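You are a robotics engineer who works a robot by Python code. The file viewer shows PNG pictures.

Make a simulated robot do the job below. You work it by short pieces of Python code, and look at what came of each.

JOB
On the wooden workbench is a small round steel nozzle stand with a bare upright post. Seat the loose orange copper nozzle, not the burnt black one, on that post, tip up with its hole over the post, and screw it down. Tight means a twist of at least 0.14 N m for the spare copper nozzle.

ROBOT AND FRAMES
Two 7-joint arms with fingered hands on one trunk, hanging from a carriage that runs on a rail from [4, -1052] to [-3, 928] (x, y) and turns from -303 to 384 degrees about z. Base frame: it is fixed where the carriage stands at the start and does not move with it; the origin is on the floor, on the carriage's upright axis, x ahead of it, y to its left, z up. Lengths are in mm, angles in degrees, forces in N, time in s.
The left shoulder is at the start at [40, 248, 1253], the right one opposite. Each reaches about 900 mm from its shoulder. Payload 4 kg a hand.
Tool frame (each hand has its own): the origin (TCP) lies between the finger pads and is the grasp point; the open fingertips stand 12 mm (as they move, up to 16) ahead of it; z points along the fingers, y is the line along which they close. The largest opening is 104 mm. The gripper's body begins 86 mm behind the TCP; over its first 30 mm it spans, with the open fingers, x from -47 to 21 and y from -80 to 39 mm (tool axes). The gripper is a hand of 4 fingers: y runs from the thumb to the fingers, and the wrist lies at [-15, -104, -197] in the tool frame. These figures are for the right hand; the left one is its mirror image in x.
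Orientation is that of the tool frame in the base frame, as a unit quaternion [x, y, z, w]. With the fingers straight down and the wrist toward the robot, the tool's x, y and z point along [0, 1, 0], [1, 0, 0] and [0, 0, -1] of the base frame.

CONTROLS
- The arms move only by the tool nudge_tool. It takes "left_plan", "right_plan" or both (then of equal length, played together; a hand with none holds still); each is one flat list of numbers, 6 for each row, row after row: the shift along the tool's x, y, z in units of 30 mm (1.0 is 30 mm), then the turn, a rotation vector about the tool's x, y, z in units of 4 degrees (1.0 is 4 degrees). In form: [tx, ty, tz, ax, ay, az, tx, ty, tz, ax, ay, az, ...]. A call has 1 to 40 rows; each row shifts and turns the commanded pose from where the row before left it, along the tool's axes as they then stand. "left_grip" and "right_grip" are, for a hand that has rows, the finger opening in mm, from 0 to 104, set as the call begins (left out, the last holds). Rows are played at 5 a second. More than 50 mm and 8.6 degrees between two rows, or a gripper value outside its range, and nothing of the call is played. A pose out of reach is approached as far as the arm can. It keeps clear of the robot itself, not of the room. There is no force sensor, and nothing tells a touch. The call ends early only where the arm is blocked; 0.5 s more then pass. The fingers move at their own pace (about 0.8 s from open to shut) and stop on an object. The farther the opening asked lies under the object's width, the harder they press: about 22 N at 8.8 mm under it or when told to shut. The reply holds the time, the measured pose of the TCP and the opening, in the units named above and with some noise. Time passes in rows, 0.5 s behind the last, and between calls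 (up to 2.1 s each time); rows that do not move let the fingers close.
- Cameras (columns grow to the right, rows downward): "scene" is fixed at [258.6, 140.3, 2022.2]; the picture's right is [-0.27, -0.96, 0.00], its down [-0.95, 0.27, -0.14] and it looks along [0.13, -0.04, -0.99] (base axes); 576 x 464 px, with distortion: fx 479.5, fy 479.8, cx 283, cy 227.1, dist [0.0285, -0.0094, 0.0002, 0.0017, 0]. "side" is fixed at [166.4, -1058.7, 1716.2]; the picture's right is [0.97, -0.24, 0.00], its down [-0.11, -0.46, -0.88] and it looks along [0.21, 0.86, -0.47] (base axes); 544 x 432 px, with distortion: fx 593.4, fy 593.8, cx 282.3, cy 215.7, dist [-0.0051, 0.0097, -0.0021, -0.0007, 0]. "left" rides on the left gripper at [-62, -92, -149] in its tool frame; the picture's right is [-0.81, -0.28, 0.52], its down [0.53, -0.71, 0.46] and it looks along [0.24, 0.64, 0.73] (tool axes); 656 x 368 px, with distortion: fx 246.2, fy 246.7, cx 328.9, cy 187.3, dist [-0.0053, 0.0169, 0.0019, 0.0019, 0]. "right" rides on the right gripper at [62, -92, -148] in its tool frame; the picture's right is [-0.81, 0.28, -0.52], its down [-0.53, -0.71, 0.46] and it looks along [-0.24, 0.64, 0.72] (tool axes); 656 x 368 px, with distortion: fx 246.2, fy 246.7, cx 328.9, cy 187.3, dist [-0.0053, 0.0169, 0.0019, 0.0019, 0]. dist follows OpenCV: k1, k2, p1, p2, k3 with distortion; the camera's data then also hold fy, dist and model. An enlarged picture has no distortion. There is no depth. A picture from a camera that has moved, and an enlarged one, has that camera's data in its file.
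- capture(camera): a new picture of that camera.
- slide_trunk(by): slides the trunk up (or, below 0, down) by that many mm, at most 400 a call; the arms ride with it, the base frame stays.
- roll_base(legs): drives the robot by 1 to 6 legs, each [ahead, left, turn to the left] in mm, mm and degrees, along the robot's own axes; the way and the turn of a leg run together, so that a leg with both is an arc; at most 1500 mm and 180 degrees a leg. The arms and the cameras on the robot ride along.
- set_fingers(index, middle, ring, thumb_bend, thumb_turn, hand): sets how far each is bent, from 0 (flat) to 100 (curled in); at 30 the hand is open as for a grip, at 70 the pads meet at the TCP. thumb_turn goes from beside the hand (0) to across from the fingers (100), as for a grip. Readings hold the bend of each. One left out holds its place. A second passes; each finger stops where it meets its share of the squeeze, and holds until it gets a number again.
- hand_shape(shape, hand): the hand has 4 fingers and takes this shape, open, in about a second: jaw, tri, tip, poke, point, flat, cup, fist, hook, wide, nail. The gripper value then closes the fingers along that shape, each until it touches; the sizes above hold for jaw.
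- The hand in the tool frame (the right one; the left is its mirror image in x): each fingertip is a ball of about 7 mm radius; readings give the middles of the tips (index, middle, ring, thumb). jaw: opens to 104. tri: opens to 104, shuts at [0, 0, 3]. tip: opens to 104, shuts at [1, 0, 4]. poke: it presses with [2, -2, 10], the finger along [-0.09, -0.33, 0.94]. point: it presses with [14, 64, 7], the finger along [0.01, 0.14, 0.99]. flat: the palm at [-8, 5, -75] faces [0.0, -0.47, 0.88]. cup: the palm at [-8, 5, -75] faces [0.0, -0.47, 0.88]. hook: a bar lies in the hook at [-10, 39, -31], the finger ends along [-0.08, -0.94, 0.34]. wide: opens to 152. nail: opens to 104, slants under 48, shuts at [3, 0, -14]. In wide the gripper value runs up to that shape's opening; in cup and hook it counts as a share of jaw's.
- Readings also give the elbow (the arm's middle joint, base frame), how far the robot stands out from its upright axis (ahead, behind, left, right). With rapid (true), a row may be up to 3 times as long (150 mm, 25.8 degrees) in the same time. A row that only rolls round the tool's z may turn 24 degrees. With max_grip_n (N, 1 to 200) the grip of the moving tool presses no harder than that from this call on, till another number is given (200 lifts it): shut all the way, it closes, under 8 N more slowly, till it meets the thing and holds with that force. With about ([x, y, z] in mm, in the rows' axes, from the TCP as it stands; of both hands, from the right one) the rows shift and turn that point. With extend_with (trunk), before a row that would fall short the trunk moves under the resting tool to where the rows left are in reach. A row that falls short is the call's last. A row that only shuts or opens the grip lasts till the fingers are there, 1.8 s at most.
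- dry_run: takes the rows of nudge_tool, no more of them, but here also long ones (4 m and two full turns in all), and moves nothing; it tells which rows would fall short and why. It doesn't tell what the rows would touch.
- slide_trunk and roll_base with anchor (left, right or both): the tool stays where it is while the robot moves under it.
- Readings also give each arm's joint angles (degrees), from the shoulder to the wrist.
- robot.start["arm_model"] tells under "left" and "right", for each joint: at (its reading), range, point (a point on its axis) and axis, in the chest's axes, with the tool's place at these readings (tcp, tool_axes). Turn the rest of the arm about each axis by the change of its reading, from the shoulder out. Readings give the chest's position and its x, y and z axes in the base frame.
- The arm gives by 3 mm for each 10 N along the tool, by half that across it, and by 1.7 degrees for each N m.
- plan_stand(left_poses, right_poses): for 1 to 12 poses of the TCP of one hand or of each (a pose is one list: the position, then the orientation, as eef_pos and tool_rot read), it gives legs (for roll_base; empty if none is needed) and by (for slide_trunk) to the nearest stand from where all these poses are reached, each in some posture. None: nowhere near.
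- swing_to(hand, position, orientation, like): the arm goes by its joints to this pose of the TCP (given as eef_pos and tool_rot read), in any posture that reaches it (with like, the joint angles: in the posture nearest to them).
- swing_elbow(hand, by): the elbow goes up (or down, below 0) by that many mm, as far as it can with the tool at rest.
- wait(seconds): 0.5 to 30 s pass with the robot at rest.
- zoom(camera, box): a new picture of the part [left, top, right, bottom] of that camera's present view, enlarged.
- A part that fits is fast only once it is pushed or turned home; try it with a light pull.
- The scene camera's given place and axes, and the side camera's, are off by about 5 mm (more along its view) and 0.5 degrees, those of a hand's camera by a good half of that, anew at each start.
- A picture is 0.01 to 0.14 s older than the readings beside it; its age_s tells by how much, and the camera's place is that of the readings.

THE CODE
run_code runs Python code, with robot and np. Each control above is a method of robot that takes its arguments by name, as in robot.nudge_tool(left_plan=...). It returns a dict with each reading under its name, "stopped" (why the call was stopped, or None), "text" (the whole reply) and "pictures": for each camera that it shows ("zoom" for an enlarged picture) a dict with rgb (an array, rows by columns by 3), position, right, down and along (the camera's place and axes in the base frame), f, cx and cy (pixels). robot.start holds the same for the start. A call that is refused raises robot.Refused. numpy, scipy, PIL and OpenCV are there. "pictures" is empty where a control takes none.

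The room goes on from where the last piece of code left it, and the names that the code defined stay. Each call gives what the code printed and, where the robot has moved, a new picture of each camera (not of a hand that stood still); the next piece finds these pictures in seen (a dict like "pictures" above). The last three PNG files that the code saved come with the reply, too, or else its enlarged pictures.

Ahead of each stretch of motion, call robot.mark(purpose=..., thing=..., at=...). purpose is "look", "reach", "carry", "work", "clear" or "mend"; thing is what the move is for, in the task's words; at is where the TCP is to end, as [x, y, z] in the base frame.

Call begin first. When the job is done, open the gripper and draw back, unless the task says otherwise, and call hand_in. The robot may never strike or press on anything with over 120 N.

Request:
begin()

```text
The code runs in /workdir/runs/start0.
time: 0.0
left_eef_pos: [412.9, 502.9, 1187.1]
left_tool_rot: [0.707, 0.708, 0.001, 0.0]
left_gripper_width: 103.7
left_shape: jaw
left_bend: [30.0, 30.0, 30.0, 30.0, 97.0]
left_fingertips: [[-6.1, 58.1, 3.1], [11.3, 58.8, 4.0], [28.3, 60.0, -0.2], [0.0, -59.8, 1.9]]
left_joint angles: [4.9, 61.7, 38.7, 117.9, 70.2, -103.5, 9.0]
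left_elbow: [76.4, 541.7, 1118.2]
right_eef_pos: [536.7, -374.5, 1109.0]
right_tool_rot: [0.707, 0.707, 0.0, 0.0]
right_gripper_width: 103.7
right_shape: jaw
right_bend: [30.0, 30.0, 30.0, 30.0, 97.0]
right_fingertips: [[6.0, 58.3, 2.1], [-11.0, 58.7, 3.9], [-27.6, 59.2, 0.2], [-0.1, -59.3, 2.0]]
right_joint angles: [35.2, 62.7, -15.5, 114.0, 58.1, -86.7, 28.3]
right_elbow: [154.2, -534.1, 1141.8]
trunk travel left (down, up): [-375.0, 388.0]
robot x, y, heading: [-3.0, 0.0, -0.0]
stands out: [613.0, 94.0, 613.0, 614.0]
chest position: [-0.3, -0.8, 1253.4]
chest axes: [[1.0, 0.0, 0.0], [0.0, 1.0, 0.0], [0.0, 0.0, 1.0]]
at 0 s; pictures: scene, right, left, side
```

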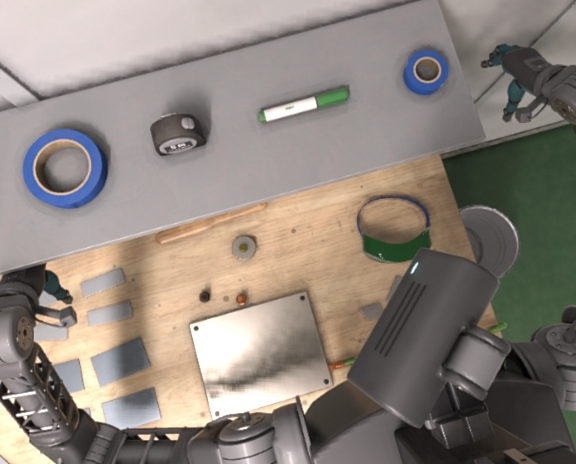

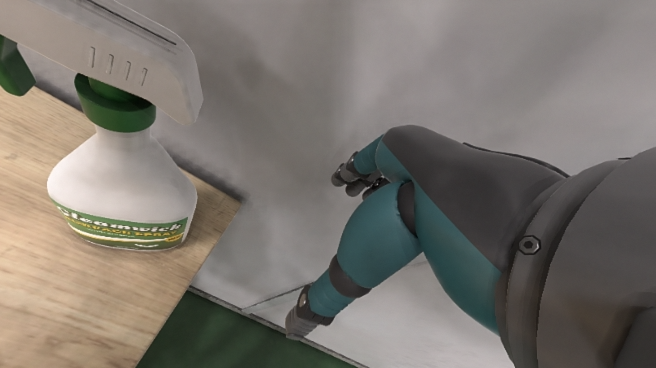

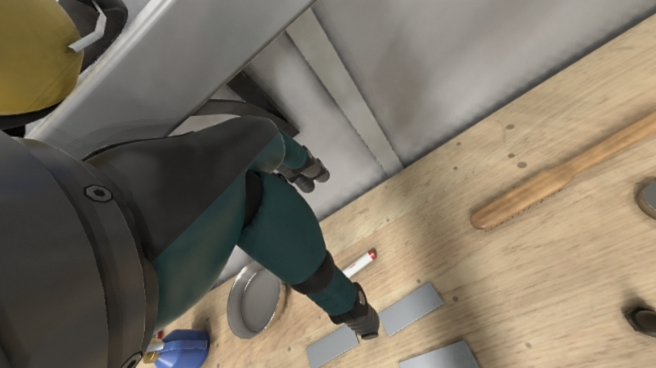

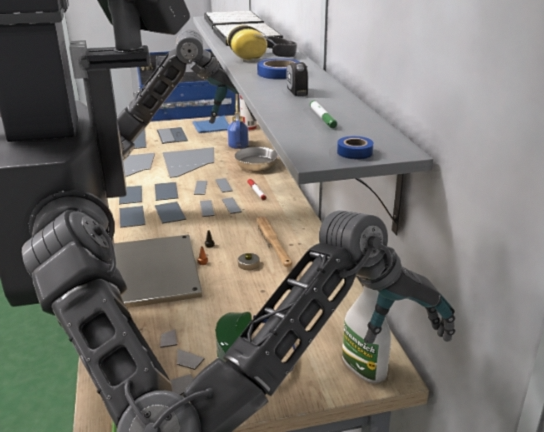

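```python
import numpy as np, cv2
from PIL import Image
print(robot.start.keys())
print(robot.start['arm_model'])
for k,p in robot.start['pictures'].items():
    print(k,{a:b for a,b in p.items() if a!='rgb'})
z1=robot.zoom(camera='scene',box=[185,220,281,316])
z2=robot.zoom(camera='side',box=[185,210,275,290])
print(z1['text']); print(z2['text'])
for z in (z1,z2):
    p=z['pictures']['zoom']
    print({a:b for a,b in p.items() if a!='rgb'}, p['rgb'].shape)
```

```text
dict_keys(['stopped', 'text', 'time', 'left_eef_pos', 'left_tool_rot', 'left_gripper_width', 'left_shape', 'left_bend', 'left_fingertips', 'left_joint angles', 'left_elbow', 'right_eef_pos', 'right_tool_rot', 'right_gripper_width', 'right_shape', 'right_bend', 'right_fingertips', 'right_joint angles', 'right_elbow', 'trunk travel left (down, up)', 'robot x, y, heading', 'stands out', 'chest position', 'chest axes', 'pictures', 'arm_model'])
{'left': {'at': [4.91, 61.75, 38.65, 117.92, 70.2, -103.5, 8.97], 'range': [[-66.0, 170.0], [-23.0, 147.0], [-147.0, 147.0], [2.0, 144.0], [-164.0, 164.0], [-115.0, 115.0], [-172.0, 172.0]], 'point': [[40.0, 176.5, 0.0], [40.0, 248.3, 0.0], [43.9, 334.0, -45.9], [75.6, 543.2, -134.1], [157.8, 554.4, -52.1], [307.6, 518.2, 130.6], [340.7, 518.2, 86.7]], 'axis': [[0.0, -1.0, 0.0], [0.9963, 0.0, 0.0856], [-0.0405, -0.8809, 0.4716], [0.6812, -0.3697, -0.6319], [-0.6269, 0.1513, -0.7643], [-0.125, -0.9878, -0.093], [-0.6014, 0.0009, 0.799]], 'slides': [False, False, False, False, False, False, False], 'tcp': [412.0, 503.0, -66.7], 'tool_axes': [[0.0004, 1.0, -0.0008], [1.0, -0.0004, -0.0006], [-0.0006, -0.0008, -1.0]]}, 'right': {'at': [35.17, 62.69, -15.46, 113.96, 58.09, -86.67, 28.25], 'range': [[-66.0, 170.0], [-23.0, 147.0], [-147.0, 147.0], [2.0, 144.0], [-164.0, 164.0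], [-115.0, 115.0], [-172.0, 172.0]], 'point': [[40.0, -176.5, 0.0], [40.0, -248.3, 0.0], [65.7, -334.8, -36.5], [154.2, -532.8, -110.6], [256.1, -503.1, -62.3], [432.3, -390.1, 53.1], [465.4, -390.1, 9.2]], 'axis': [[0.0, -1.0, 0.0], [-0.8175, 0.0, -0.576], [0.2643, -0.8885, -0.3751], [-0.2754, -0.4423, 0.8535], [0.7373, 0.4726, 0.4828], [0.3781, -0.8809, 0.2849], [0.6017, -0.0001, -0.7987]], 'slides': [False, False, False, False, False, False, False], 'tcp': [536.8, -375.1, -144.2], 'tool_axes': [[0.0, 1.0, -0.0001], [1.0, 0.0, -0.0001], [-0.0001, -0.0001, -1.0]]}}
scene {'position': array([ 258.6,  140.3, 2022.2]), 'right': array([-0.2713, -0.9625,  0.    ]), 'down': array([-0.9533,  0.2687, -0.1379]), 'along': array([ 0.1328, -0.0374, -0.9904]), 'f': 479.5, 'cx': 283.0, 'cy': 227.1, 'fy': 479.8, 'dist': array([ 0.0285, -0.0094,  0.0002,  0.0017,  0.    ]), 'model': 'radial', 'age_s': 0.04}
right {'position': array([ 444.2, -313.9, 1256.1]), 'right': array([ 0.2747, -0.8105,  0.5173]), 'down': array([-0.7137, -0.5324, -0.4551]), 'along': array([ 0.6443, -0.2442, -0.7247]), 'f': 246.2, 'cx': 328.9, 'cy': 187.3, 'fy': 246.7, 'dist': array([-0.0053,  0.0169,  0.0019,  0.0019,  0.    ]), 'model': 'radial', 'age_s': 0.016}
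left {'position': array([ 320.6,  442.5, 1335.2]), 'right': array([-0.2753, -0.8109, -0.5163]), 'down': array([-0.713 ,  0.5325, -0.4561]), 'along': array([ 0.6448,  0.2426, -0.7248]), 'f': 246.2, 'cx': 328.9, 'cy': 187.3, 'fy': 246.7, 'dist': array([-0.0053,  0.0169,  0.0019,  0.0019,  0.    ]), 'model': 'radial', 'age_s': 0.045}
side {'position': array([  166.4, -1058.7,  1716.2]), 'right': array([ 0.9716, -0.2365,  0.    ]), 'down': array([-0.1111, -0.4562, -0.8829]), 'along': array([ 0.2089,  0.8579, -0.4695]), 'f': 593.4, 'cx': 282.3, 'cy': 215.7, 'fy': 593.8, 'dist': array([-0.0051,  0.0097, -0.0021, -0.0007,  0.    ]), 'model': 'radial', 'age_s': 0.032}
4.81 times; it has an f, cx and cy of its own
5.44 times; it has an f, cx and cy of its own
{'position': array([ 258.6,  140.3, 2022.2]), 'right': array([-0.2713, -0.9625,  0.    ]), 'down': array([-0.9533,  0.2687, -0.1379]), 'along': array([ 0.1328, -0.0374, -0.9904]), 'f': 2305.0, 'cx': 528.2, 'cy': 34.1, 'age_s': 0.04} (461, 576, 3)
{'position': array([  166.4, -1058.7,  1716.2]), 'right': array([ 0.9716, -0.2365,  0.    ]), 'down': array([-0.1111, -0.4562, -0.8829]), 'along': array([ 0.2089,  0.8579, -0.4695]), 'f': 3226.5, 'cx': 556.4, 'cy': 30.7, 'age_s': 0.032} (435, 544, 3)
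at 0 s; pictures: 002_zoom.png, 003_zoom.png
```

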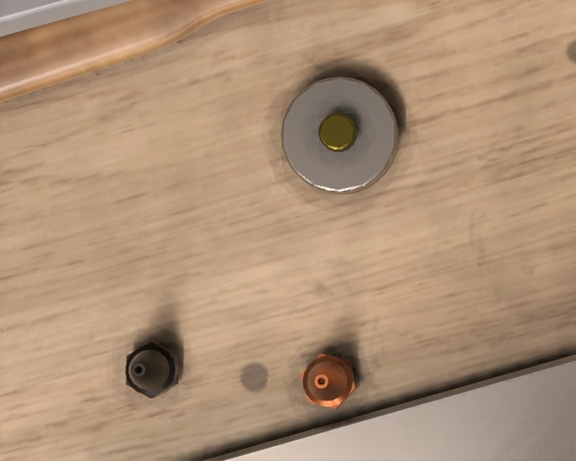

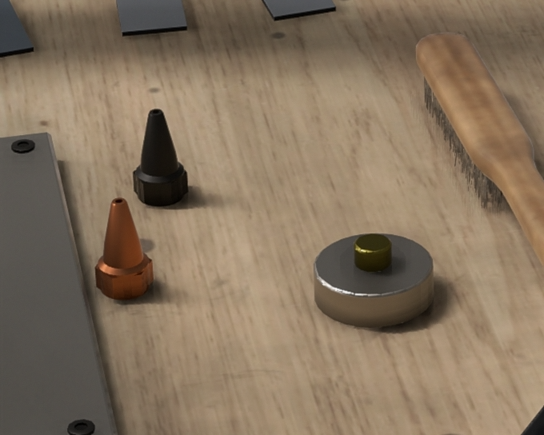

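```python
def ray(p,u,v):
    if 'dist' in p:
        K=np.array([[p['f'],0,p['cx']],[0,p.get('fy',p['f']),p['cy']],[0,0,1]])
        x,y=cv2.undistortPoints(np.array([[[u,v]]],float),K,np.array(p['dist']))[0,0]
    else:
        x,y=(u-p['cx'])/p['f'],(v-p['cy'])/p['f']
    d=p['along']+x*p['right']+y*p['down']
    return np.array(p['position'],float),d/np.linalg.norm(d)
def tri(*rs):
    A=np.zeros((3,3));b=np.zeros(3)
    for o,d in rs:
        M=np.eye(3)-np.outer(d,d);A+=M;b+=M@o
    X=np.linalg.solve(A,b)
    return X,[round(float(np.linalg.norm((np.eye(3)-np.outer(d,d))@(X-o))),2) for o,d in rs]
def onz(r,z):
    o,d=r;return o+d*(z-o[2])/d[2]
def proj(p,X):
    X=np.atleast_2d(X)-p['position']
    c=np.stack([X@p['right'],X@p['down'],X@p['along']],1)
    if 'dist' in p:
        K=np.array([[p['f'],0,p['cx']],[0,p.get('fy',p['f']),p['cy']],[0,0,1]])
        return cv2.projectPoints(c,np.zeros(3),np.zeros(3),K,np.array(p['dist']))[0][:,0]
    return np.stack([p['cx']+p['f']*c[:,0]/c[:,2],p['cy']+p['f']*c[:,1]/c[:,2]],1)
np.set_printoptions(precision=2,suppress=True,linewidth=150)
a=z1['pictures']['zoom'];b=z2['pictures']['zoom']
print('cu tip',tri(ray(a,321.5,381.5),ray(b,118.5,201)))
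print('bk tip',tri(ray(a,138.5,370),ray(b,156.5,112)))
print('post top',tri(ray(a,337,131.5),ray(b,373,243)))
print('stand top',tri(ray(a,339.5,134),ray(b,374,265)))
S=robot.start['pictures']
print('shelf corner front right',tri(ray(S['scene'],484,137),ray(S['side'],299,172)))
print('bench back corner', tri(ray(S['right'],242,203),ray(S['side'],428,392)))
print('plate screw',tri(ray(S['scene'],301.5,296.5),ray(b,81,427)),tri(ray(S['scene'],196,326),ray(b,22,146)))
for k in ('scene','side','left'):
    Image.fromarray(S[k]['rgb']).resize((S[k]['rgb'].shape[1]*2,S[k]['rgb'].shape[0]*2),Image.BICUBIC).save(k+'_big.png')
```

```text
cu tip (array([272.85, 235.57, 944.79]), [0.08, 0.08])
bk tip (array([300.93, 315.74, 944.4 ]), [0.06, 0.06])
post top (array([385.15, 199.41, 927.23]), [0.12, 0.12])
stand top (array([385.14, 199.2 , 915.33]), [0.24, 0.24])
shelf corner front right (array([ 400.76, -210.57, 1328.43]), [0.08, 0.08])
bench back corner (array([ 636.51, -310.45,  891.67]), [2.59, 2.59])
plate screw (array([240.17, 101.35, 914.82]), [1.54, 1.54]) (array([239.97, 349.64, 914.83]), [3.2, 3.2])
at 0 s; pictures: scene_big.png, side_big.png, left_big.png
```

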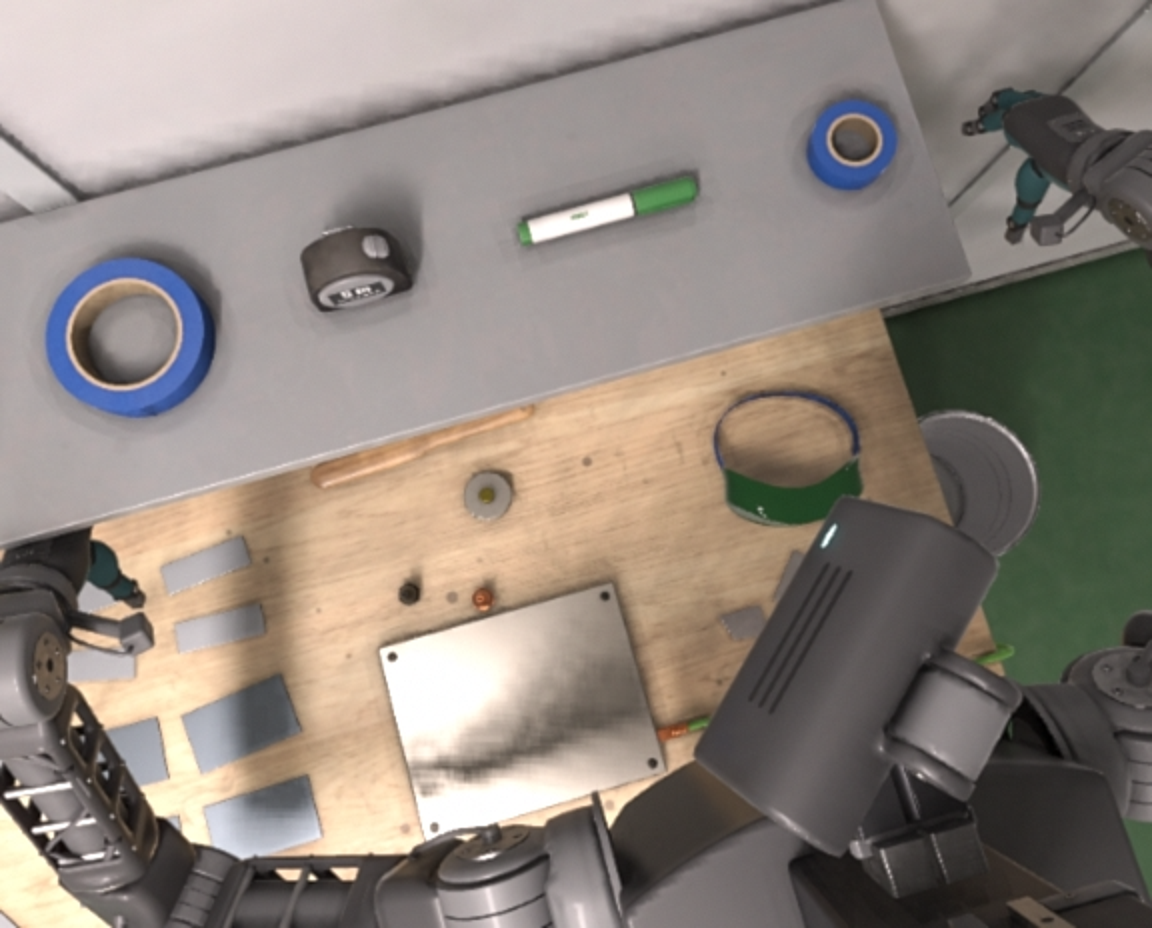

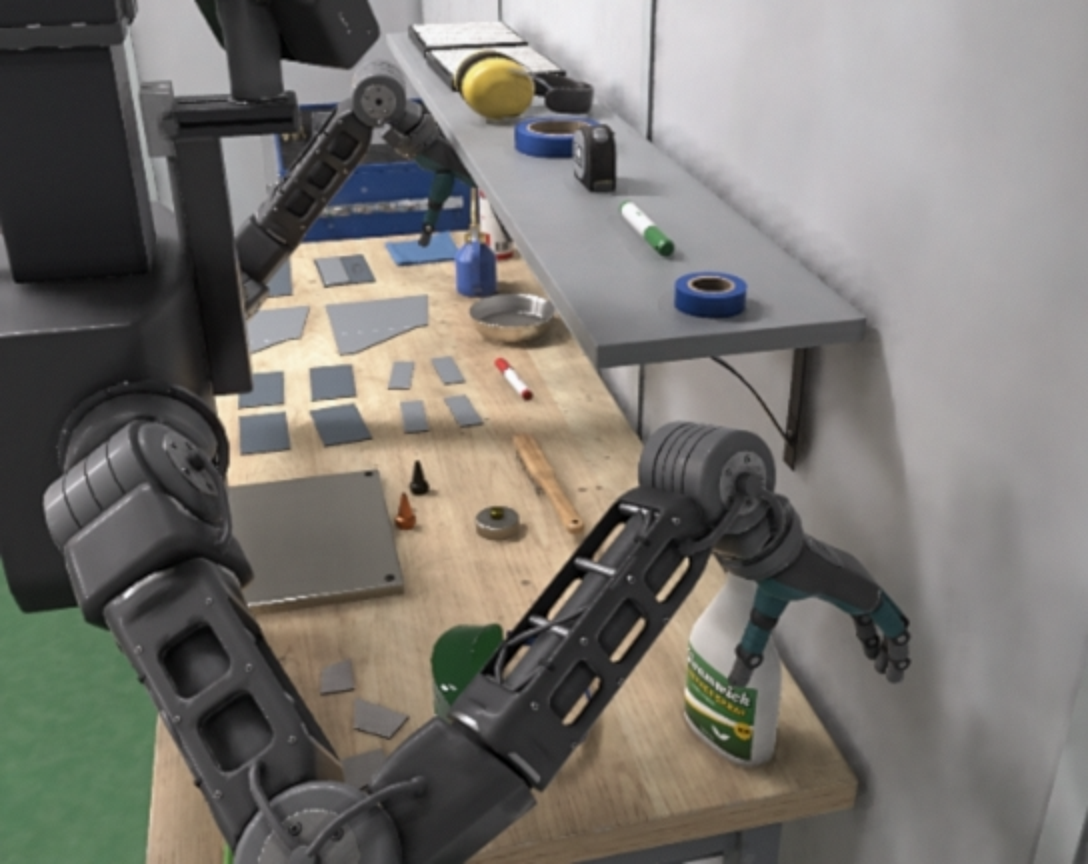

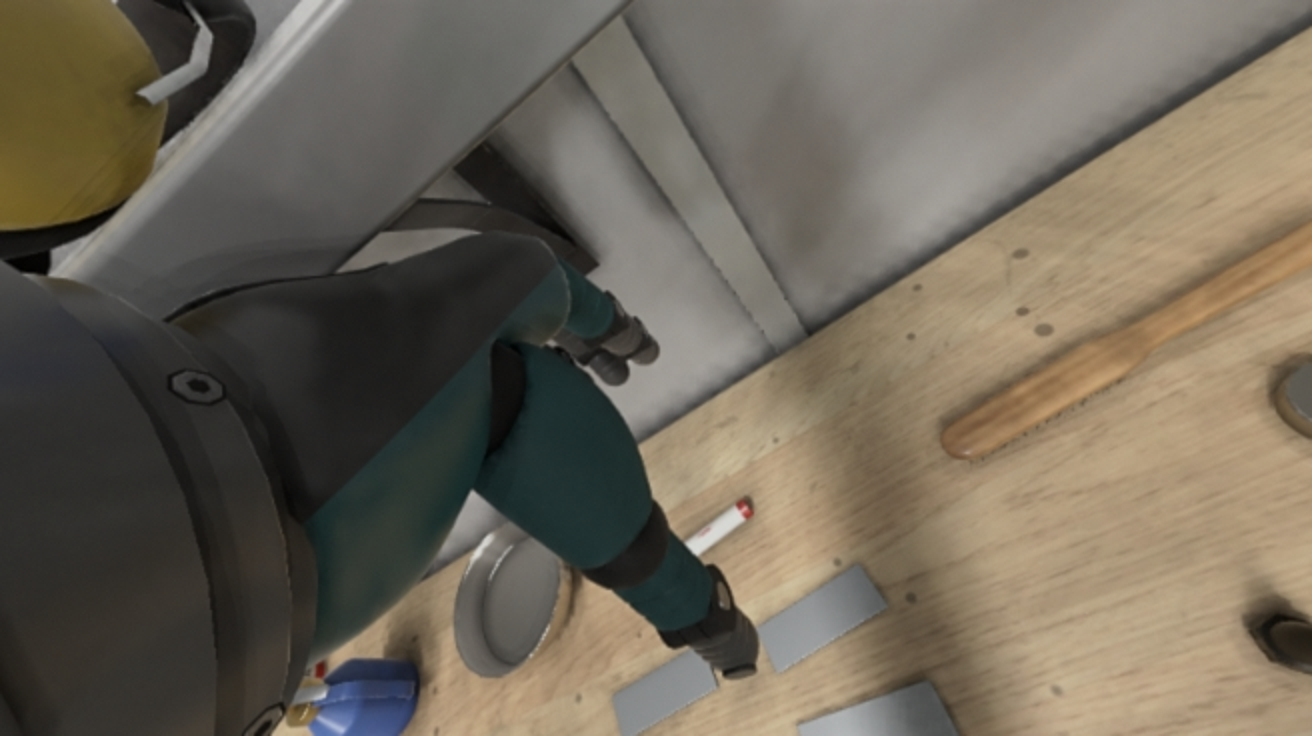

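```python
def zm(cam,cx,cy,half,name=None,scale=1):
    W,H={'scene':(576,464),'side':(544,432),'left':(656,368),'right':(656,368)}[cam]
    hh=half*H/W
    p=robot.zoom(camera=cam,box=[cx-half,cy-hh,cx+half,cy+hh])['pictures']['zoom']
    if name:
        im=Image.fromarray(p['rgb']); im.resize((int(im.width*scale),int(im.height*scale)),Image.BICUBIC).save(name)
    return p
def crop(p,X,half,name,scale=6,pts=None):
    u,v=proj(p,X)[0]; u0,v0=int(round(u-half)),int(round(v-half))
    im=np.array(Image.fromarray(p['rgb']).crop((u0,v0,u0+2*half,v0+2*half)).resize((2*half*scale,2*half*scale),Image.BICUBIC))
    if pts is not None:
        for q in proj(p,pts):
            cv2.circle(im,(int(round((q[0]-u0+.5)*scale-.5)),int(round((q[1]-v0+.5)*scale-.5))),2,(0,255,0),-1)
    Image.fromarray(im).save(name); print(name,'origin',u0,v0,'scale',scale)
    return u0,v0
A1=zm('scene',242,274,48); B1=zm('side',226,256,45)
crop(A1,[273,236,915],50,'c1.png',8)
crop(B1,[273,236,922],65,'c2.png',6)
crop(B1,[385,199,912],80,'c3.png',5)
```

```text
c1.png origin 232 331 scale 8
c2.png origin 65 144 scale 6
c3.png origin 329 161 scale 5
at 0 s; pictures: c1.png, c2.png, c3.png
```

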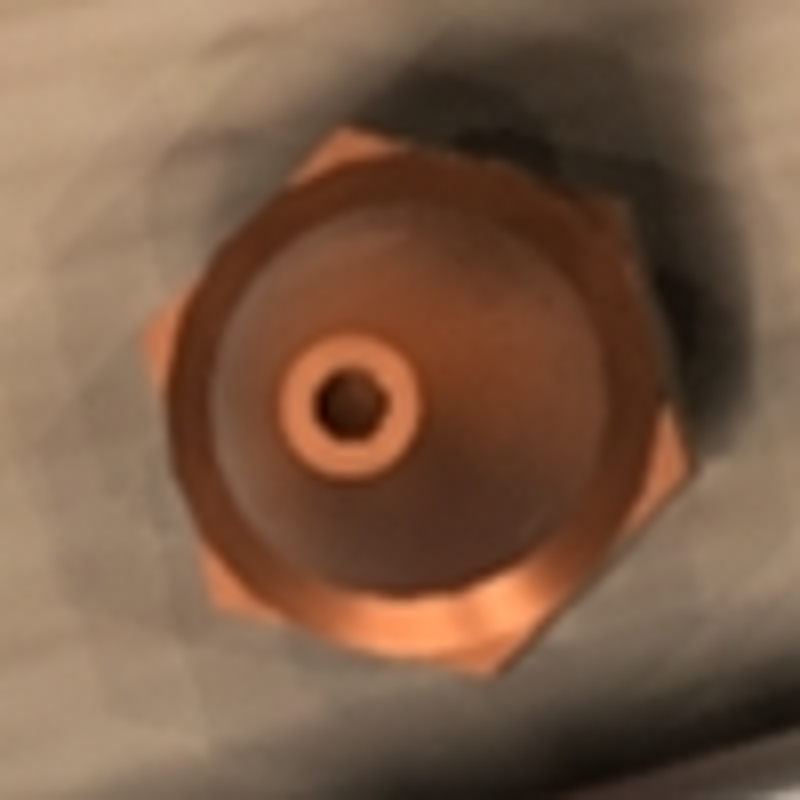

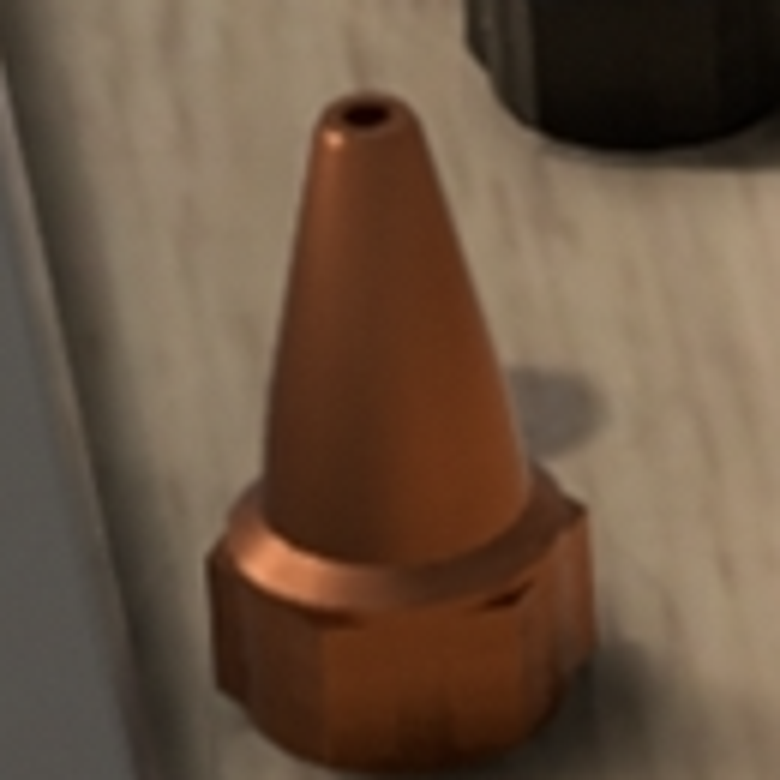

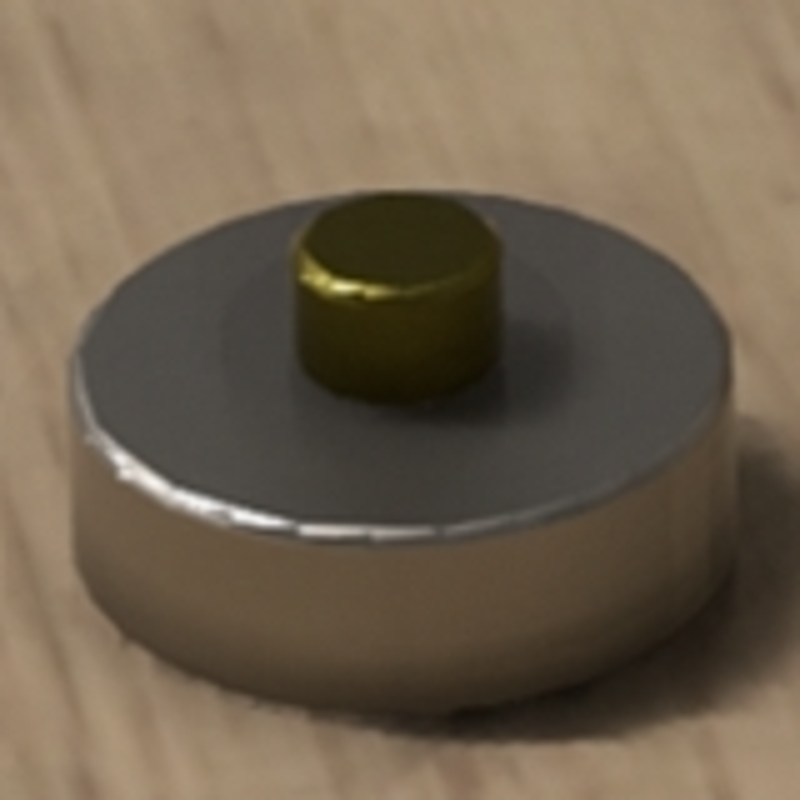

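```python
def cp(o,s,x,y): return (o[0]+(x+.5)/s-.5,o[1]+(y+.5)/s-.5)
r1=lambda x,y: ray(A1,*cp((232,331),8,x,y))
r2=lambda x,y: ray(B1,*cp((65,144),6,x,y))
r3=lambda x,y: ray(B1,*cp((329,161),5,x,y))
tip,e=tri(r1(351,404),r2(366,113)); print('tip',tip,e)
print('left vertex',tri(r1(492,678),r2(208,555)),tri(r1(695,470),r2(325,622)),tri(r1(622,203),r2(545,585)),tri(r1(345,125),r2(587,510)))
V=np.array([onz(r1(*q),912) for q in [(345,125),(622,203),(695,470),(492,678),(215,603),(142,338)]])
c=V.mean(0);print(c,np.linalg.norm(V-c,axis=1),np.degrees(np.arctan2((V-c)[:,1],(V-c)[:,0])))
def zat(r,xy):
    o,d=r;t=((np.array(xy[:2])-o[:2])@d[:2])/(d[:2]@d[:2]);return o+t*d
print('hex bottom',zat(r2(218,685),V[3]),zat(r2(598,640),V[0]),'hex top',zat(r2(208,555),V[3]),zat(r2(587,510),V[0]))
dv=r2(400,773)[1][:2];dv/=np.linalg.norm(dv)
print('base',zat(r2(400,773),c[:2]-11.5*dv),'cone base',zat(r2(400,567),c[:2]-9.4*dv))
print('cone base dia',np.linalg.norm(onz(r1(210,400),915)-onz(r1(607,400),915)),'tip dia',np.linalg.norm(onz(r1(279,404),945)-onz(r1(423,404),945)))
P=np.array([385.15,199.3])
print('post top',zat(r3(398,240),P),'stand top',zat(r3(403,362),P))
Rs=np.linalg.norm(zat(r3(70,380),P)-zat(r3(736,350),P))/2;Rp=np.linalg.norm(zat(r3(292,260),P)-zat(r3(503,255),P))/2
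dv=r3(400,400)[1][:2];dv/=np.linalg.norm(dv)
print(Rs,Rp,'stand bottom',zat(r3(410,712),P-Rs*dv),'stand top',zat(r3(405,538),P-Rs*dv),'post bottom',zat(r3(400,401),P-Rp*dv))
print('plate edge',onz(ray(S['scene'],190,323.5),912),onz(ray(S['scene'],305.5,291.5),912))
print('plate corner',tri(ray(S['scene'],305.5,291.5),ray(S['side'],201,293)),tri(ray(S['scene'],190,323.5),ray(b,49,133)))
print('brush',tri(ray(S['scene'],160,238),ray(S['side'],262,221)),tri(ray(S['scene'],265,206),ray(S['side'],287,261)))
print('shelf edge',onz(ray(S['scene'],2,270),1328),onz(ray(S['scene'],250,203),1328))
```

```text
tip [273.1  235.63 945.07] [0.26, 0.26]
left vertex (array([259.5 , 235.48, 910.99]), [0.08, 0.08]) (array([266.35, 223.47, 911.82]), [0.05, 0.05]) (array([280.63, 223.38, 912.66]), [1.15, 1.15]) (array([286.45, 235.5 , 910.74]), [0.28, 0.28])
[272.99 235.4  912.  ] [13.71 13.54 13.69 13.56 13.54 13.66] [  -0.11  -61.28 -119.26  180.    118.84   61.28]
hex bottom [259.56 235.39 900.28] [286.3  235.41 899.99] hex top [259.58 235.39 911.04] [286.16 235.42 910.8 ]
base [270.85 224.04 898.34] cone base [272.07 226.04 913.91]
cone base dia 19.006468738556922 tip dia 6.707077588749522
post top [385.13 199.3  927.92] stand top [385.22 199.29 915.94]
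27.819194126152027 8.78243949763477 stand bottom [380.13 171.94 899.29] stand top [380.17 171.93 916.33] post bottom [383.37 190.7  917.64]
plate edge [252.23 361.68 912.  ] [250.06  89.18 912.  ]
plate corner (array([250.53,  88.99, 908.76]), [0.49, 0.49]) (array([251.72, 361.33, 913.95]), [0.52, 0.52])
brush (array([458.5 , 379.44, 919.73]), [0.65, 0.65]) (array([464.07, 125.63, 941.65]), [2.46, 2.46])
shelf edge [ 401.42  519.19 1328.  ] [ 399.32  151.14 1328.  ]
at 0 s; pictures: none, as the robot has not moved
```

```python
from scipy.spatial.transform import Rotation as Rot, Slerp
def Ryaw(psi):
    p=np.radians(psi);y=np.array([np.cos(p),np.sin(p),0]);z=np.array([0,0,-1.]);return np.stack([np.cross(y,z),y,z],1)
def yawof(R): return np.degrees(np.arctan2(R[1,1],R[0,1]))
def rows_of(p0,R0,poses):
    out=[]
    for p,R in poses:
        out+=list(R0.T@(np.array(p,float)-p0)/30)+list(np.degrees(Rot.from_matrix(R0.T@R).as_rotvec())/4)
        p0,R0=np.array(p,float),R
    return [float(x) for x in out]
st=robot.start
p0=np.array(st['left_eef_pos']);R0=Rot.from_quat(st['left_tool_rot']).as_matrix()
N=np.array([273,235.5,911.]);PP=np.array([385.15,199.3,929.])
base=[(N+[0,0,100],Ryaw(-90)),(N,Ryaw(-90)),(N+[0,0,50],Ryaw(-90))]
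up=[(PP+[0,0,25],Ryaw(-30))]+[(PP,Ryaw(a)) for a in range(0,181,15)]
r=robot.dry_run(left_plan=rows_of(p0,R0,base+up));print(r['text'])
dn=[(PP+[0,0,25],Ryaw(-90))]+[(PP,Ryaw(a)) for a in range(-105,-271,-15)]
r=robot.dry_run(left_plan=rows_of(p0,R0,base+dn));print(r['text']);print(r.keys())
```

```text
left hand would fall short: row 10, 11, 12, 13, 14, 15, 16, 17 (row 10: the arm would meet the robot's body; short by 0.0 mm and 6.0 degrees; another posture of the arm reaches the last pose; with extend_with the robot looks for a place from which the rows are in reach)
left fingertips at the last pose, as now bent (base frame): [[325.0, 205.0, 926.0], [324.0, 188.0, 925.0], [323.0, 171.0, 929.0], [442.0, 199.0, 927.0]]
left hand would fall short: row 16 (row 16: joint 7 at its end (1 is at the shoulder); short by 0.0 mm and 16.0 degrees; another posture of the arm reaches the last pose; with extend_with the robot looks for a place from which the rows are in reach)
left fingertips at the last pose, as now bent (base frame): [[389.0, 257.0, 926.0], [372.0, 258.0, 925.0], [355.0, 259.0, 929.0], [383.0, 140.0, 927.0]]
dict_keys(['stopped', 'text', 'left hand would fall short', 'left fingertips at the last pose, as now bent (base frame)', 'pictures'])
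at 0 s; pictures: scene, side
```

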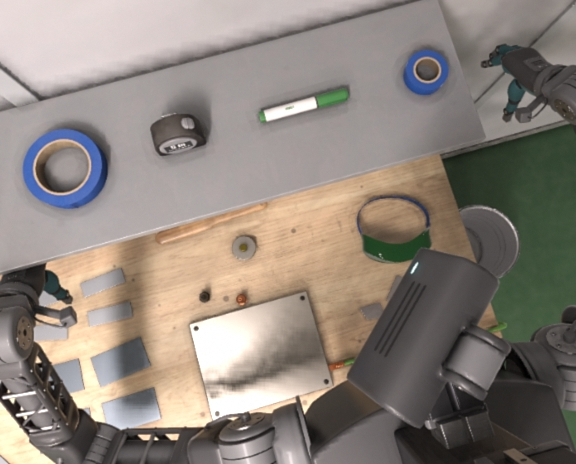

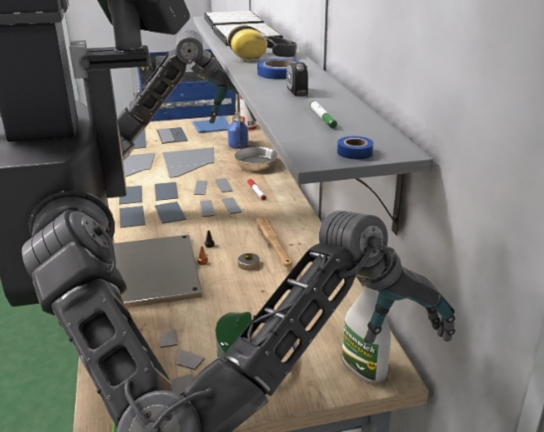

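```python
from scipy.optimize import least_squares
AM=robot.start['arm_model']
def fk(q,hand='left',chest=None):
    m=AM[hand];chest=np.array(st['chest position']) if chest is None else chest
    R=np.eye(3);t=np.zeros(3);pts=[]
    for i in range(7):
        pt=np.array(m['point'][i]);ax=np.array(m['axis'][i]);ax/=np.linalg.norm(ax)
        pts.append(R@pt+t+chest)
        Ri=Rot.from_rotvec(ax*np.radians(q[i]-m['at'][i])).as_matrix()
        t=R@(pt-Ri@pt)+t;R=R@Ri
    return R@np.array(m['tcp'])+t+chest,R@np.array(m['tool_axes']).T,np.array(pts)
def ik(p,Rt,q0,hand='left',w=0.05):
    rg=np.array(AM[hand]['range'])
    def f(q):
        a,b,_=fk(q,hand);return np.r_[a-p,200*Rot.from_matrix(b.T@Rt).as_rotvec(),w*(q-q0)]
    s=least_squares(f,np.clip(q0,rg[:,0]+.1,rg[:,1]-.1),bounds=(rg[:,0],rg[:,1]));return s.x,np.linalg.norm(s.fun[:6])
q=np.array(AM['left']['at'])
for s in np.linspace(0,1,8)[1:]:
    q,e=ik(p0+(N+[0,0,100]-p0)*s,Ryaw(-90*s),q)
print(q,fk(q)[2][[3,5]])
q,e=ik(N,Ryaw(-90),q);print(q,fk(q)[2][[3,5]])
for s in np.linspace(0,1,8)[1:]:
    q,e=ik(N+(PP-N)*s,Ryaw(-90+150*s),q)
for a_ in range(60,-256,-15):
    q,e=ik(PP,Ryaw(a_),q);pts=fk(q)[2];print(a_,np.round(q),round(e,1),'elbow',np.round(pts[3]),'wrist',np.round(pts[5]))
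```

```text
[ -10.65   40.01   15.89  143.97   88.4  -104.19  -45.34] [[  23.8   462.54 1009.02]
 [ 287.98  339.98 1208.29]]
[-22.97  37.05  10.27 137.73  75.14 -94.05 -60.48] [[ -32.23  447.34 1006.2 ]
 [ 288.02  339.96 1108.31]]
60 [  -8.  -13.  -20.  132.  -54. -107.   51.] 0.0 elbow [ 26. 167. 938.] wrist [ 320.  116. 1126.]
45 [ -10.   -8.  -20.  136.  -44. -103.   41.] 0.0 elbow [ 11. 194. 933.] wrist [ 301.  136. 1126.]
30 [-12.  -3. -17. 140. -32. -98.  31.] 0.0 elbow [ -0. 222. 931.] wrist [ 287.  160. 1126.]
15 [-13.   2. -13. 142. -18. -95.  21.] 0.0 elbow [ -6. 251. 931.] wrist [ 280.  187. 1126.]
0 [-14.   6.  -9. 143.  -3. -92.  10.] 0.0 elbow [ -7. 279. 932.] wrist [ 281.  214. 1126.]
-15 [-13.  11.  -4. 142.  13. -91.  -1.] 0.0 elbow [ -1. 306. 936.] wrist [ 288.  241. 1126.]
-30 [-11.  15.  -1. 140.  27. -91. -12.] 0.0 elbow [ 10. 331. 940.] wrist [ 302.  265. 1126.]
-45 [ -8.  18.   1. 136.  40. -92. -24.] 0.0 elbow [ 27. 351. 945.] wrist [ 322.  284. 1126.]
-60 [ -4.  21.   2. 131.  51. -96. -35.] 0.0 elbow [ 48. 367. 950.] wrist [ 346.  297. 1126.]
-75 [   0.   24.   -0.  126.   60. -100.  -46.] 0.0 elbow [ 72. 378. 957.] wrist [ 373.  304. 1126.]
-90 [   5.   26.   -3.  121.   67. -105.  -57.] 0.0 elbow [ 98. 386. 964.] wrist [ 400.  304. 1126.]
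-105 [  11.   27.   -7.  116.   72. -111.  -67.] 0.0 elbow [123. 390. 972.] wrist [ 427.  296. 1126.]
-120 [  16.   29.  -13.  112.   77. -115.  -77.] 0.0 elbow [148. 399. 986.] wrist [ 450.  282. 1126.]
-135 [  24.   35.  -24.  108.   84. -115.  -86.] 0.0 elbow [ 176.  423. 1015.] wrist [ 470.  263. 1126.]
-150 [  33.   39.  -37.  105.   90. -115.  -96.] 0.0 elbow [ 204.  439. 1047.] wrist [ 483.  239. 1126.]
-165 [  44.   42.  -51.  103.   94. -115. -107.] 0.0 elbow [ 231.  447. 1080.] wrist [ 490.  212. 1126.]
-180 [  54.   43.  -65.  102.   97. -115. -119.] 0.0 elbow [ 255.  448. 1113.] wrist [ 490.  184. 1126.]
-195 [  63.   42.  -77.  103.   97. -115. -130.] 0.0 elbow [ 275.  443. 1142.] wrist [ 482.  158. 1126.]
-210 [  71.   41.  -87.  105.   95. -115. -142.] 0.0 elbow [ 291.  436. 1167.] wrist [ 468.  134. 1126.]
-225 [  76.   39.  -94.  108.   92. -115. -153.] 0.0 elbow [ 301.  430. 1186.] wrist [ 448.  115. 1126.]
-240 [  79.   39.  -98.  112.   86. -115. -164.] 0.0 elbow [ 307.  426. 1199.] wrist [ 424.  101. 1126.]
-255 [  98.   33. -119.  117.   89. -102. -172.] 3.5 elbow [ 325.  404. 1277.] wrist [ 395.   93. 1126.]
at 0 s; pictures: none, as the robot has not moved
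```

```python
print('bench front',onz(ray(S['side'],76,400),898),onz(ray(S['side'],79,365),898),onz(ray(S['scene'],2,450),898),onz(ray(S['scene'],20,463),898))
print('plate near corners',onz(ray(S['scene'],332,385),912),onz(ray(S['scene'],212,418),912))
for dz in (0,100,160,220):
    print('trunk +',dz)
    off=np.array([0,0,dz])
    q=np.array(AM['left']['at'])
    for s in np.linspace(0,1,8)[1:]:
        q,e=ik(p0+(N+[0,0,100]-off-p0)*s,Ryaw(-90*s),q)
    q,e=ik(N-off,Ryaw(-90),q);print('pick',np.round(q),np.round(fk(q)[2][3]+off))
    for s in np.linspace(0,1,8)[1:]:
        q,e=ik(N+(PP-N)*s-off,Ryaw(-90+150*s),q)
    for a_ in range(60,-241,-15):
        q,e=ik(PP-off,Ryaw(a_),q);pts=fk(q)[2]+off
        if a_%60==0: print(a_,np.round(q),round(e,1),'elbow',np.round(pts[3]))
```

```text
bench front [ -13.67 -181.3   898.  ] [-13.6  -84.58 898.  ] [101.09 828.25 898.  ] [ 63.71 795.58 898.  ]
plate near corners [ 36.35  89.8  912.  ] [ 41.13 364.68 912.  ]
trunk + 0
pick [-23.  37.  10. 138.  75. -94. -60.] [ -32.  447. 1006.]
60 [  -8.  -13.  -20.  132.  -54. -107.   51.] 0.0 elbow [ 26. 167. 938.]
0 [-14.   6.  -9. 143.  -3. -92.  10.] 0.0 elbow [ -7. 279. 932.]
-60 [ -4.  21.   2. 131.  51. -96. -35.] 0.0 elbow [ 48. 367. 950.]
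-120 [  16.   29.  -13.  112.   77. -115.  -77.] 0.0 elbow [148. 399. 986.]
-180 [  54.   43.  -65.  102.   97. -115. -119.] 0.0 elbow [ 255.  448. 1113.]
-240 [  79.   39.  -98.  112.   86. -115. -164.] 0.0 elbow [ 307.  426. 1199.]
trunk + 100
pick [-27.  33.   3. 126.  66. -85. -73.] [ -54.  425. 1096.]
60 [-19. -23. -12. 122. -57. -84.  55.] 0.0 elbow [ -27.  115. 1063.]
0 [-23.   6.  -8. 132.  -4. -72.  11.] 0.0 elbow [ -56.  278. 1044.]
-60 [-11.  31.  -7. 122.  52. -74. -39.] 0.0 elbow [  16.  412. 1073.]
-120 [  13.   34.  -23.  103.   75. -100.  -87.] 0.0 elbow [ 128.  421. 1092.]
-180 [  38.   36.  -56.   94.   79. -115. -128.] 0.0 elbow [ 225.  417. 1146.]
-240 [  59.   36.  -90.  103.   68. -115. -169.] 0.0 elbow [ 281.  413. 1210.]
trunk + 160
pick [-26.  30.  -1. 117.  63. -80. -80.] [ -56.  410. 1148.]
60 [-20. -23.  -8. 114. -56. -76.  61.] 0.0 elbow [ -33.  117. 1124.]
0 [-24.  10. -11. 123.  -5. -62.  16.] 0.0 elbow [ -61.  301. 1108.]
-60 [ -9.  39. -17. 113.  55. -59. -39.] 0.0 elbow [  27.  446. 1155.]
-120 [ 15.  38. -33.  95.  76. -89. -92.] 0.0 elbow [ 133.  433. 1162.]
-180 [  33.   31.  -54.   86.   69. -113. -135.] 0.0 elbow [ 212.  395. 1179.]
-240 [  55.   33.  -92.   95.   63. -109. -172.] 0.1 elbow [ 276.  398. 1246.]
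trunk + 220
pick [-24.  27.  -4. 107.  61. -75. -87.] [ -49.  395. 1197.]
60 [-19. -23.  -4. 104. -57. -68.  66.] 0.0 elbow [ -29.  119. 1182.]
0 [-23.  13. -13. 113.  -6. -53.  22.] 0.0 elbow [ -55.  314. 1169.]
-60 [ -4.  44. -30. 104.  58. -46. -39.] 0.1 elbow [  50.  461. 1227.]
-120 [ 19.  38. -43.  85.  79. -80. -98.] 0.0 elbow [ 147.  431. 1226.]
-180 [  35.   29.  -62.   76.   70. -103. -140.] 0.0 elbow [ 221.  384. 1239.]
-240 [  58.   28. -104.   86.   66.  -98. -172.] 0.2 elbow [ 291.  373. 1308.]
at 0 s; pictures: none, as the robot has not moved
```

```python
def ony(r,y):
    o,d=r;return o+d*(y-o[1])/d[1]
pr=np.array(st['right_eef_pos'])
for uv in [(908,640),(890,590),(860,560),(810,535),(793,498),(773,460),(745,428),(700,422)]:
    X=ony(ray(S['side'],uv[0]/2,uv[1]/2),-380);print(np.round(X-pr), 'left equiv x,z',np.round((X-pr+p0)[[0,2]]))
print('shelf underside',ony(ray(S['side'],299,183.5),-210.5),'back',ony(ray(S['side'],432,161),-210.5))
print('bottle',tri(ray(S['right'],122,225),ray(S['side'],366,365)))
zm('side',205,75,60,'z_left.png',1.5);
```

```text
[81. -6.  9.] left equiv x,z [ 493. 1196.]
[57. -6. 62.] left equiv x,z [ 470. 1249.]
[27. -6. 95.] left equiv x,z [ 440. 1282.]
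[-17.  -6. 125.] left equiv x,z [ 396. 1312.]
[-34.  -6. 159.] left equiv x,z [ 379. 1346.]
[-53.  -6. 194.] left equiv x,z [ 360. 1381.]
[-76.  -6. 222.] left equiv x,z [ 337. 1409.]
[-110.   -6.  231.] left equiv x,z [ 303. 1418.]
shelf underside [ 400.98 -210.5  1307.93] back [ 635.18 -210.5  1324.21]
bottle (array([ 541.69, -208.31,  887.41]), [5.72, 5.72])
at 0 s; pictures: z_left.png
```

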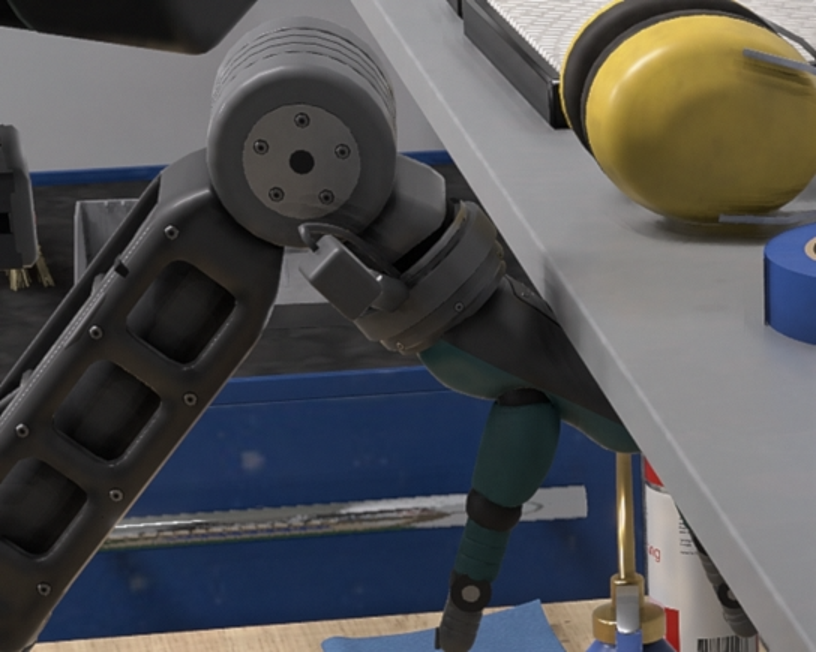

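```python
from scipy.interpolate import PchipInterpolator, CubicSpline
cmd={'p':p0.copy(),'psi':0.0}
LOG=[]
def show(r):
    R=Rot.from_quat(r['left_tool_rot']).as_matrix()
    print('t',r['time'],'stopped',r['stopped'],'| pos',r['left_eef_pos'],'cmd',np.round(cmd['p'],1),'| yaw %.1f cmd %.1f'%(yawof(R),cmd['psi']),'zaxis',np.round(R[:,2],3).tolist())
    print('  width',r['left_gripper_width'],'bend',r['left_bend'],'tips',r['left_fingertips'])
    print('  joints',r['left_joint angles'],'elbow',r['left_elbow'],'chest',r['chest position'])
    LOG.append(r)
def path(wps,n,ease=True):
    W=np.array([[*cmd['p'],cmd['psi']]]+[list(w) for w in wps],float)
    d=np.r_[0,np.cumsum(np.maximum(np.linalg.norm(np.diff(W[:,:3],axis=0),axis=1)/50,np.abs(np.diff(W[:,3]))/8.6)+1e-6)];d/=d[-1]
    s=np.linspace(0,1,n+1)[1:]
    if ease: s=0.5*s+0.5*(3*s**2-2*s**3)
    return PchipInterpolator(d,W)(s)
def go(W,grip=None,dry=False,**kw):
    rows=rows_of(cmd['p'],Ryaw(cmd['psi']),[(w[:3],Ryaw(w[3])) for w in W])
    if dry: 
        print(robot.dry_run(left_plan=rows)['text']);return
    if grip is not None: kw['left_grip']=grip
    r=robot.nudge_tool(left_plan=rows,**kw)
    cmd['p']=np.array(W[-1][:3],float);cmd['psi']=float(W[-1][3])
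    show(r)
    if r['stopped'] or 'short' in r['text']: print(r['text'])
    return r
robot.mark(purpose='reach',thing='orange copper nozzle',at=[273,235.5,911])
r=go(path([[392,490,1160,-2],[360,440,1120,-20]],6))
r=robot.slide_trunk(by=140,anchor='left');show(r)
r=robot.hand_shape(shape='tri',hand='left');show(r)
print(r['text'])
```

```text
t 1.7 stopped None | pos [357.8, 441.1, 1119.6] cmd [ 360.  440. 1120.] | yaw -20.0 cmd -20.0 zaxis [0.004, -0.002, -1.0]
  width 103.7 bend [30.0, 30.0, 30.0, 30.0, 97.0] tips [[-6.1, 58.1, 3.1], [11.3, 58.8, 4.0], [28.3, 60.0, -0.2], [0.0, -59.8, 1.9]]
  joints [-14.1, 51.7, 50.2, 131.1, 80.0, -98.9, -4.8] elbow [16.6, 517.8, 1068.2] chest [-0.2, -0.2, 1252.0]
t 4.5 stopped None | pos [358.8, 439.8, 1119.7] cmd [ 360.  440. 1120.] | yaw -20.0 cmd -20.0 zaxis [0.002, -0.003, -1.0]
  width 103.7 bend [30.0, 30.0, 30.0, 30.0, 97.0] tips [[-6.1, 58.1, 3.1], [11.3, 58.8, 4.0], [28.3, 60.0, -0.2], [0.0, -59.8, 1.9]]
  joints [-26.2, 36.9, 42.3, 130.7, 65.8, -84.6, -18.1] elbow [-48.3, 458.4, 1156.1] chest [0.0, 0.1, 1391.0]
t 5.4 stopped None | pos [358.8, 439.8, 1120.0] cmd [ 360.  440. 1120.] | yaw -19.8 cmd -20.0 zaxis [0.004, -0.002, -1.0]
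  width 102.0 bend [31.0, 30.0, 93.0, 30.0, 97.0] tips [[-8.7, 57.8, 3.1], [8.7, 58.7, 4.0], [25.4, -6.6, -51.0], [0.0, -59.8, 1.9]]
  joints [-26.1, 36.9, 42.3, 130.7, 65.8, -84.6, -18.1] elbow [-47.9, 457.9, 1156.6] chest [0.0, 0.1, 1391.0]
time: 5.4
left_eef_pos: [358.8, 439.8, 1120.0]
left_tool_rot: [0.818, 0.575, 0.001, 0.002]
left_gripper_width: 102.0
left_shape: tri
left_bend: [31.0, 30.0, 93.0, 30.0, 97.0]
left_fingertips: [[-8.7, 57.8, 3.1], [8.7, 58.7, 4.0], [25.4, -6.6, -51.0], [0.0, -59.8, 1.9]]
left_joint angles: [-26.1, 36.9, 42.3, 130.7, 65.8, -84.6, -18.1]
left_elbow: [-47.9, 457.9, 1156.6]
right_eef_pos: [537.4, -375.7, 1248.8]
right_tool_rot: [0.707, 0.707, 0.0, 0.0]
right_gripper_width: 103.7
right_shape: jaw
right_bend: [30.0, 30.0, 30.0, 30.0, 97.0]
right_fingertips: [[6.0, 58.3, 2.1], [-11.0, 58.7, 3.9], [-27.6, 59.2, 0.2], [-0.1, -59.3, 2.0]]
right_joint angles: [35.7, 62.6, -15.5, 113.9, 58.2, -87.1, 28.2]
right_elbow: [155.8, -531.7, 1280.4]
trunk travel left (down, up): [-515.0, 248.0]
robot x, y, heading: [-3.0, 0.0, -0.0]
stands out: [613.0, 124.0, 552.0, 614.0]
chest position: [0.0, 0.1, 1391.0]
chest axes: [[1.0, 0.0, 0.0], [0.0, 1.0, 0.0], [0.0, 0.0, 1.0]]
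at 5 s; pictures: scene, right, left, side
```

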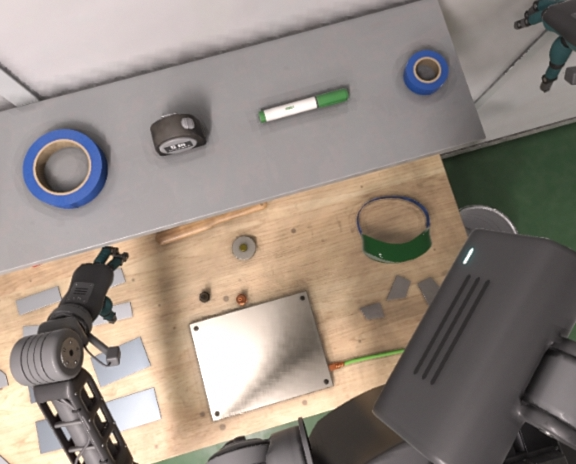

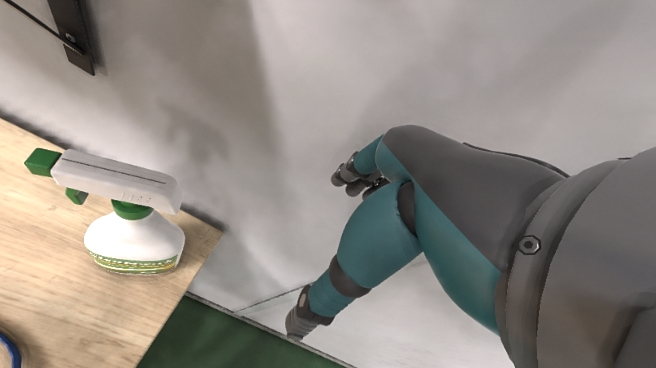

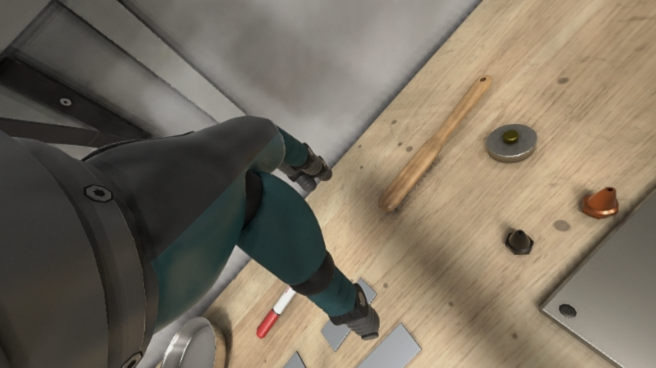

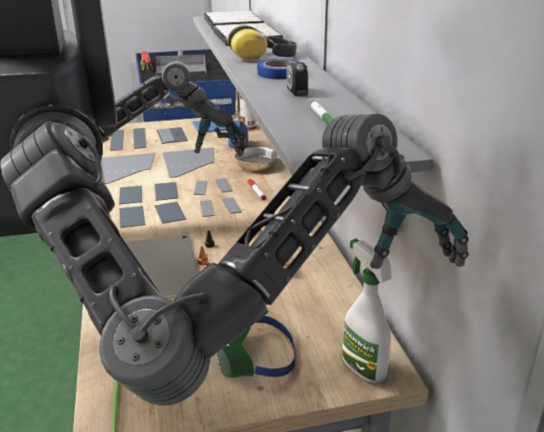

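```python
L1=seen['left'];r_L1=r
La=zm('left',592,203,55);Lb=zm('left',515,160,55);Lc=zm('left',520,240,55)
for nm,p,X in (('cu',La,[273,235.5,925]),('post',Lb,[385,199,920]),('bk',Lc,[301,316,925])):
    print(nm,proj(p,X),{k:v for k,v in p.items() if k!='rgb'})
def ring(c,rad,n=24,ph=0): 
    t=np.radians(ph)+np.arange(n)*2*np.pi/n;return np.array(c)+rad*np.stack([np.cos(t),np.sin(t),0*t],1)
def nozzle_pts(c,ph=0):
    c=np.array(c,float) # centre of the underside
    return np.vstack([ring(c+[0,0,12.5],13.6,6,ph),ring(c+[0,0,1.7],13.6,6,ph),ring(c+[0,0,46.5],3.35,10),ring(c+[0,0,15.5],9.5,20)])
def stand_pts(c):
    c=np.array(c,float) # centre of the top of the disc
    return np.vstack([ring(c,27.8,36),ring(c+[0,0,11.6],8.8,16)])
crop(La,[273,235.5,920],170,'c1.png',3,nozzle_pts([273,235.5,898.5]))
crop(Lb,[385,199,915],170,'c2.png',3,stand_pts([385.15,199.3,916.3]))
```

```text
cu [[405.28 169.48]] {'position': array([ 250.6,  414.6, 1268.1]), 'right': array([-0.53, -0.67, -0.52]), 'down': array([-0.49,  0.74, -0.46]), 'along': array([ 0.69,  0.01, -0.72]), 'f': 1502.0, 'cx': -1233.9, 'cy': 93.6, 'age_s': 0.031}
post [[314.95  63.25]] {'position': array([ 250.6,  414.6, 1268.1]), 'right': array([-0.53, -0.67, -0.52]), 'down': array([-0.49,  0.74, -0.46]), 'along': array([ 0.69,  0.01, -0.72]), 'f': 1492.1, 'cx': -787.9, 'cy': 352.3, 'age_s': 0.031}
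bk [[332.07 185.44]] {'position': array([ 250.6,  414.6, 1268.1]), 'right': array([-0.53, -0.67, -0.52]), 'down': array([-0.49,  0.74, -0.46]), 'along': array([ 0.69,  0.01, -0.72]), 'f': 1482.3, 'cx': -808.3, 'cy': -126.4, 'age_s': 0.031}
c1.png origin 228 11 scale 3
c2.png origin 145 -94 scale 3
at 5 s; pictures: c1.png, c2.png
```

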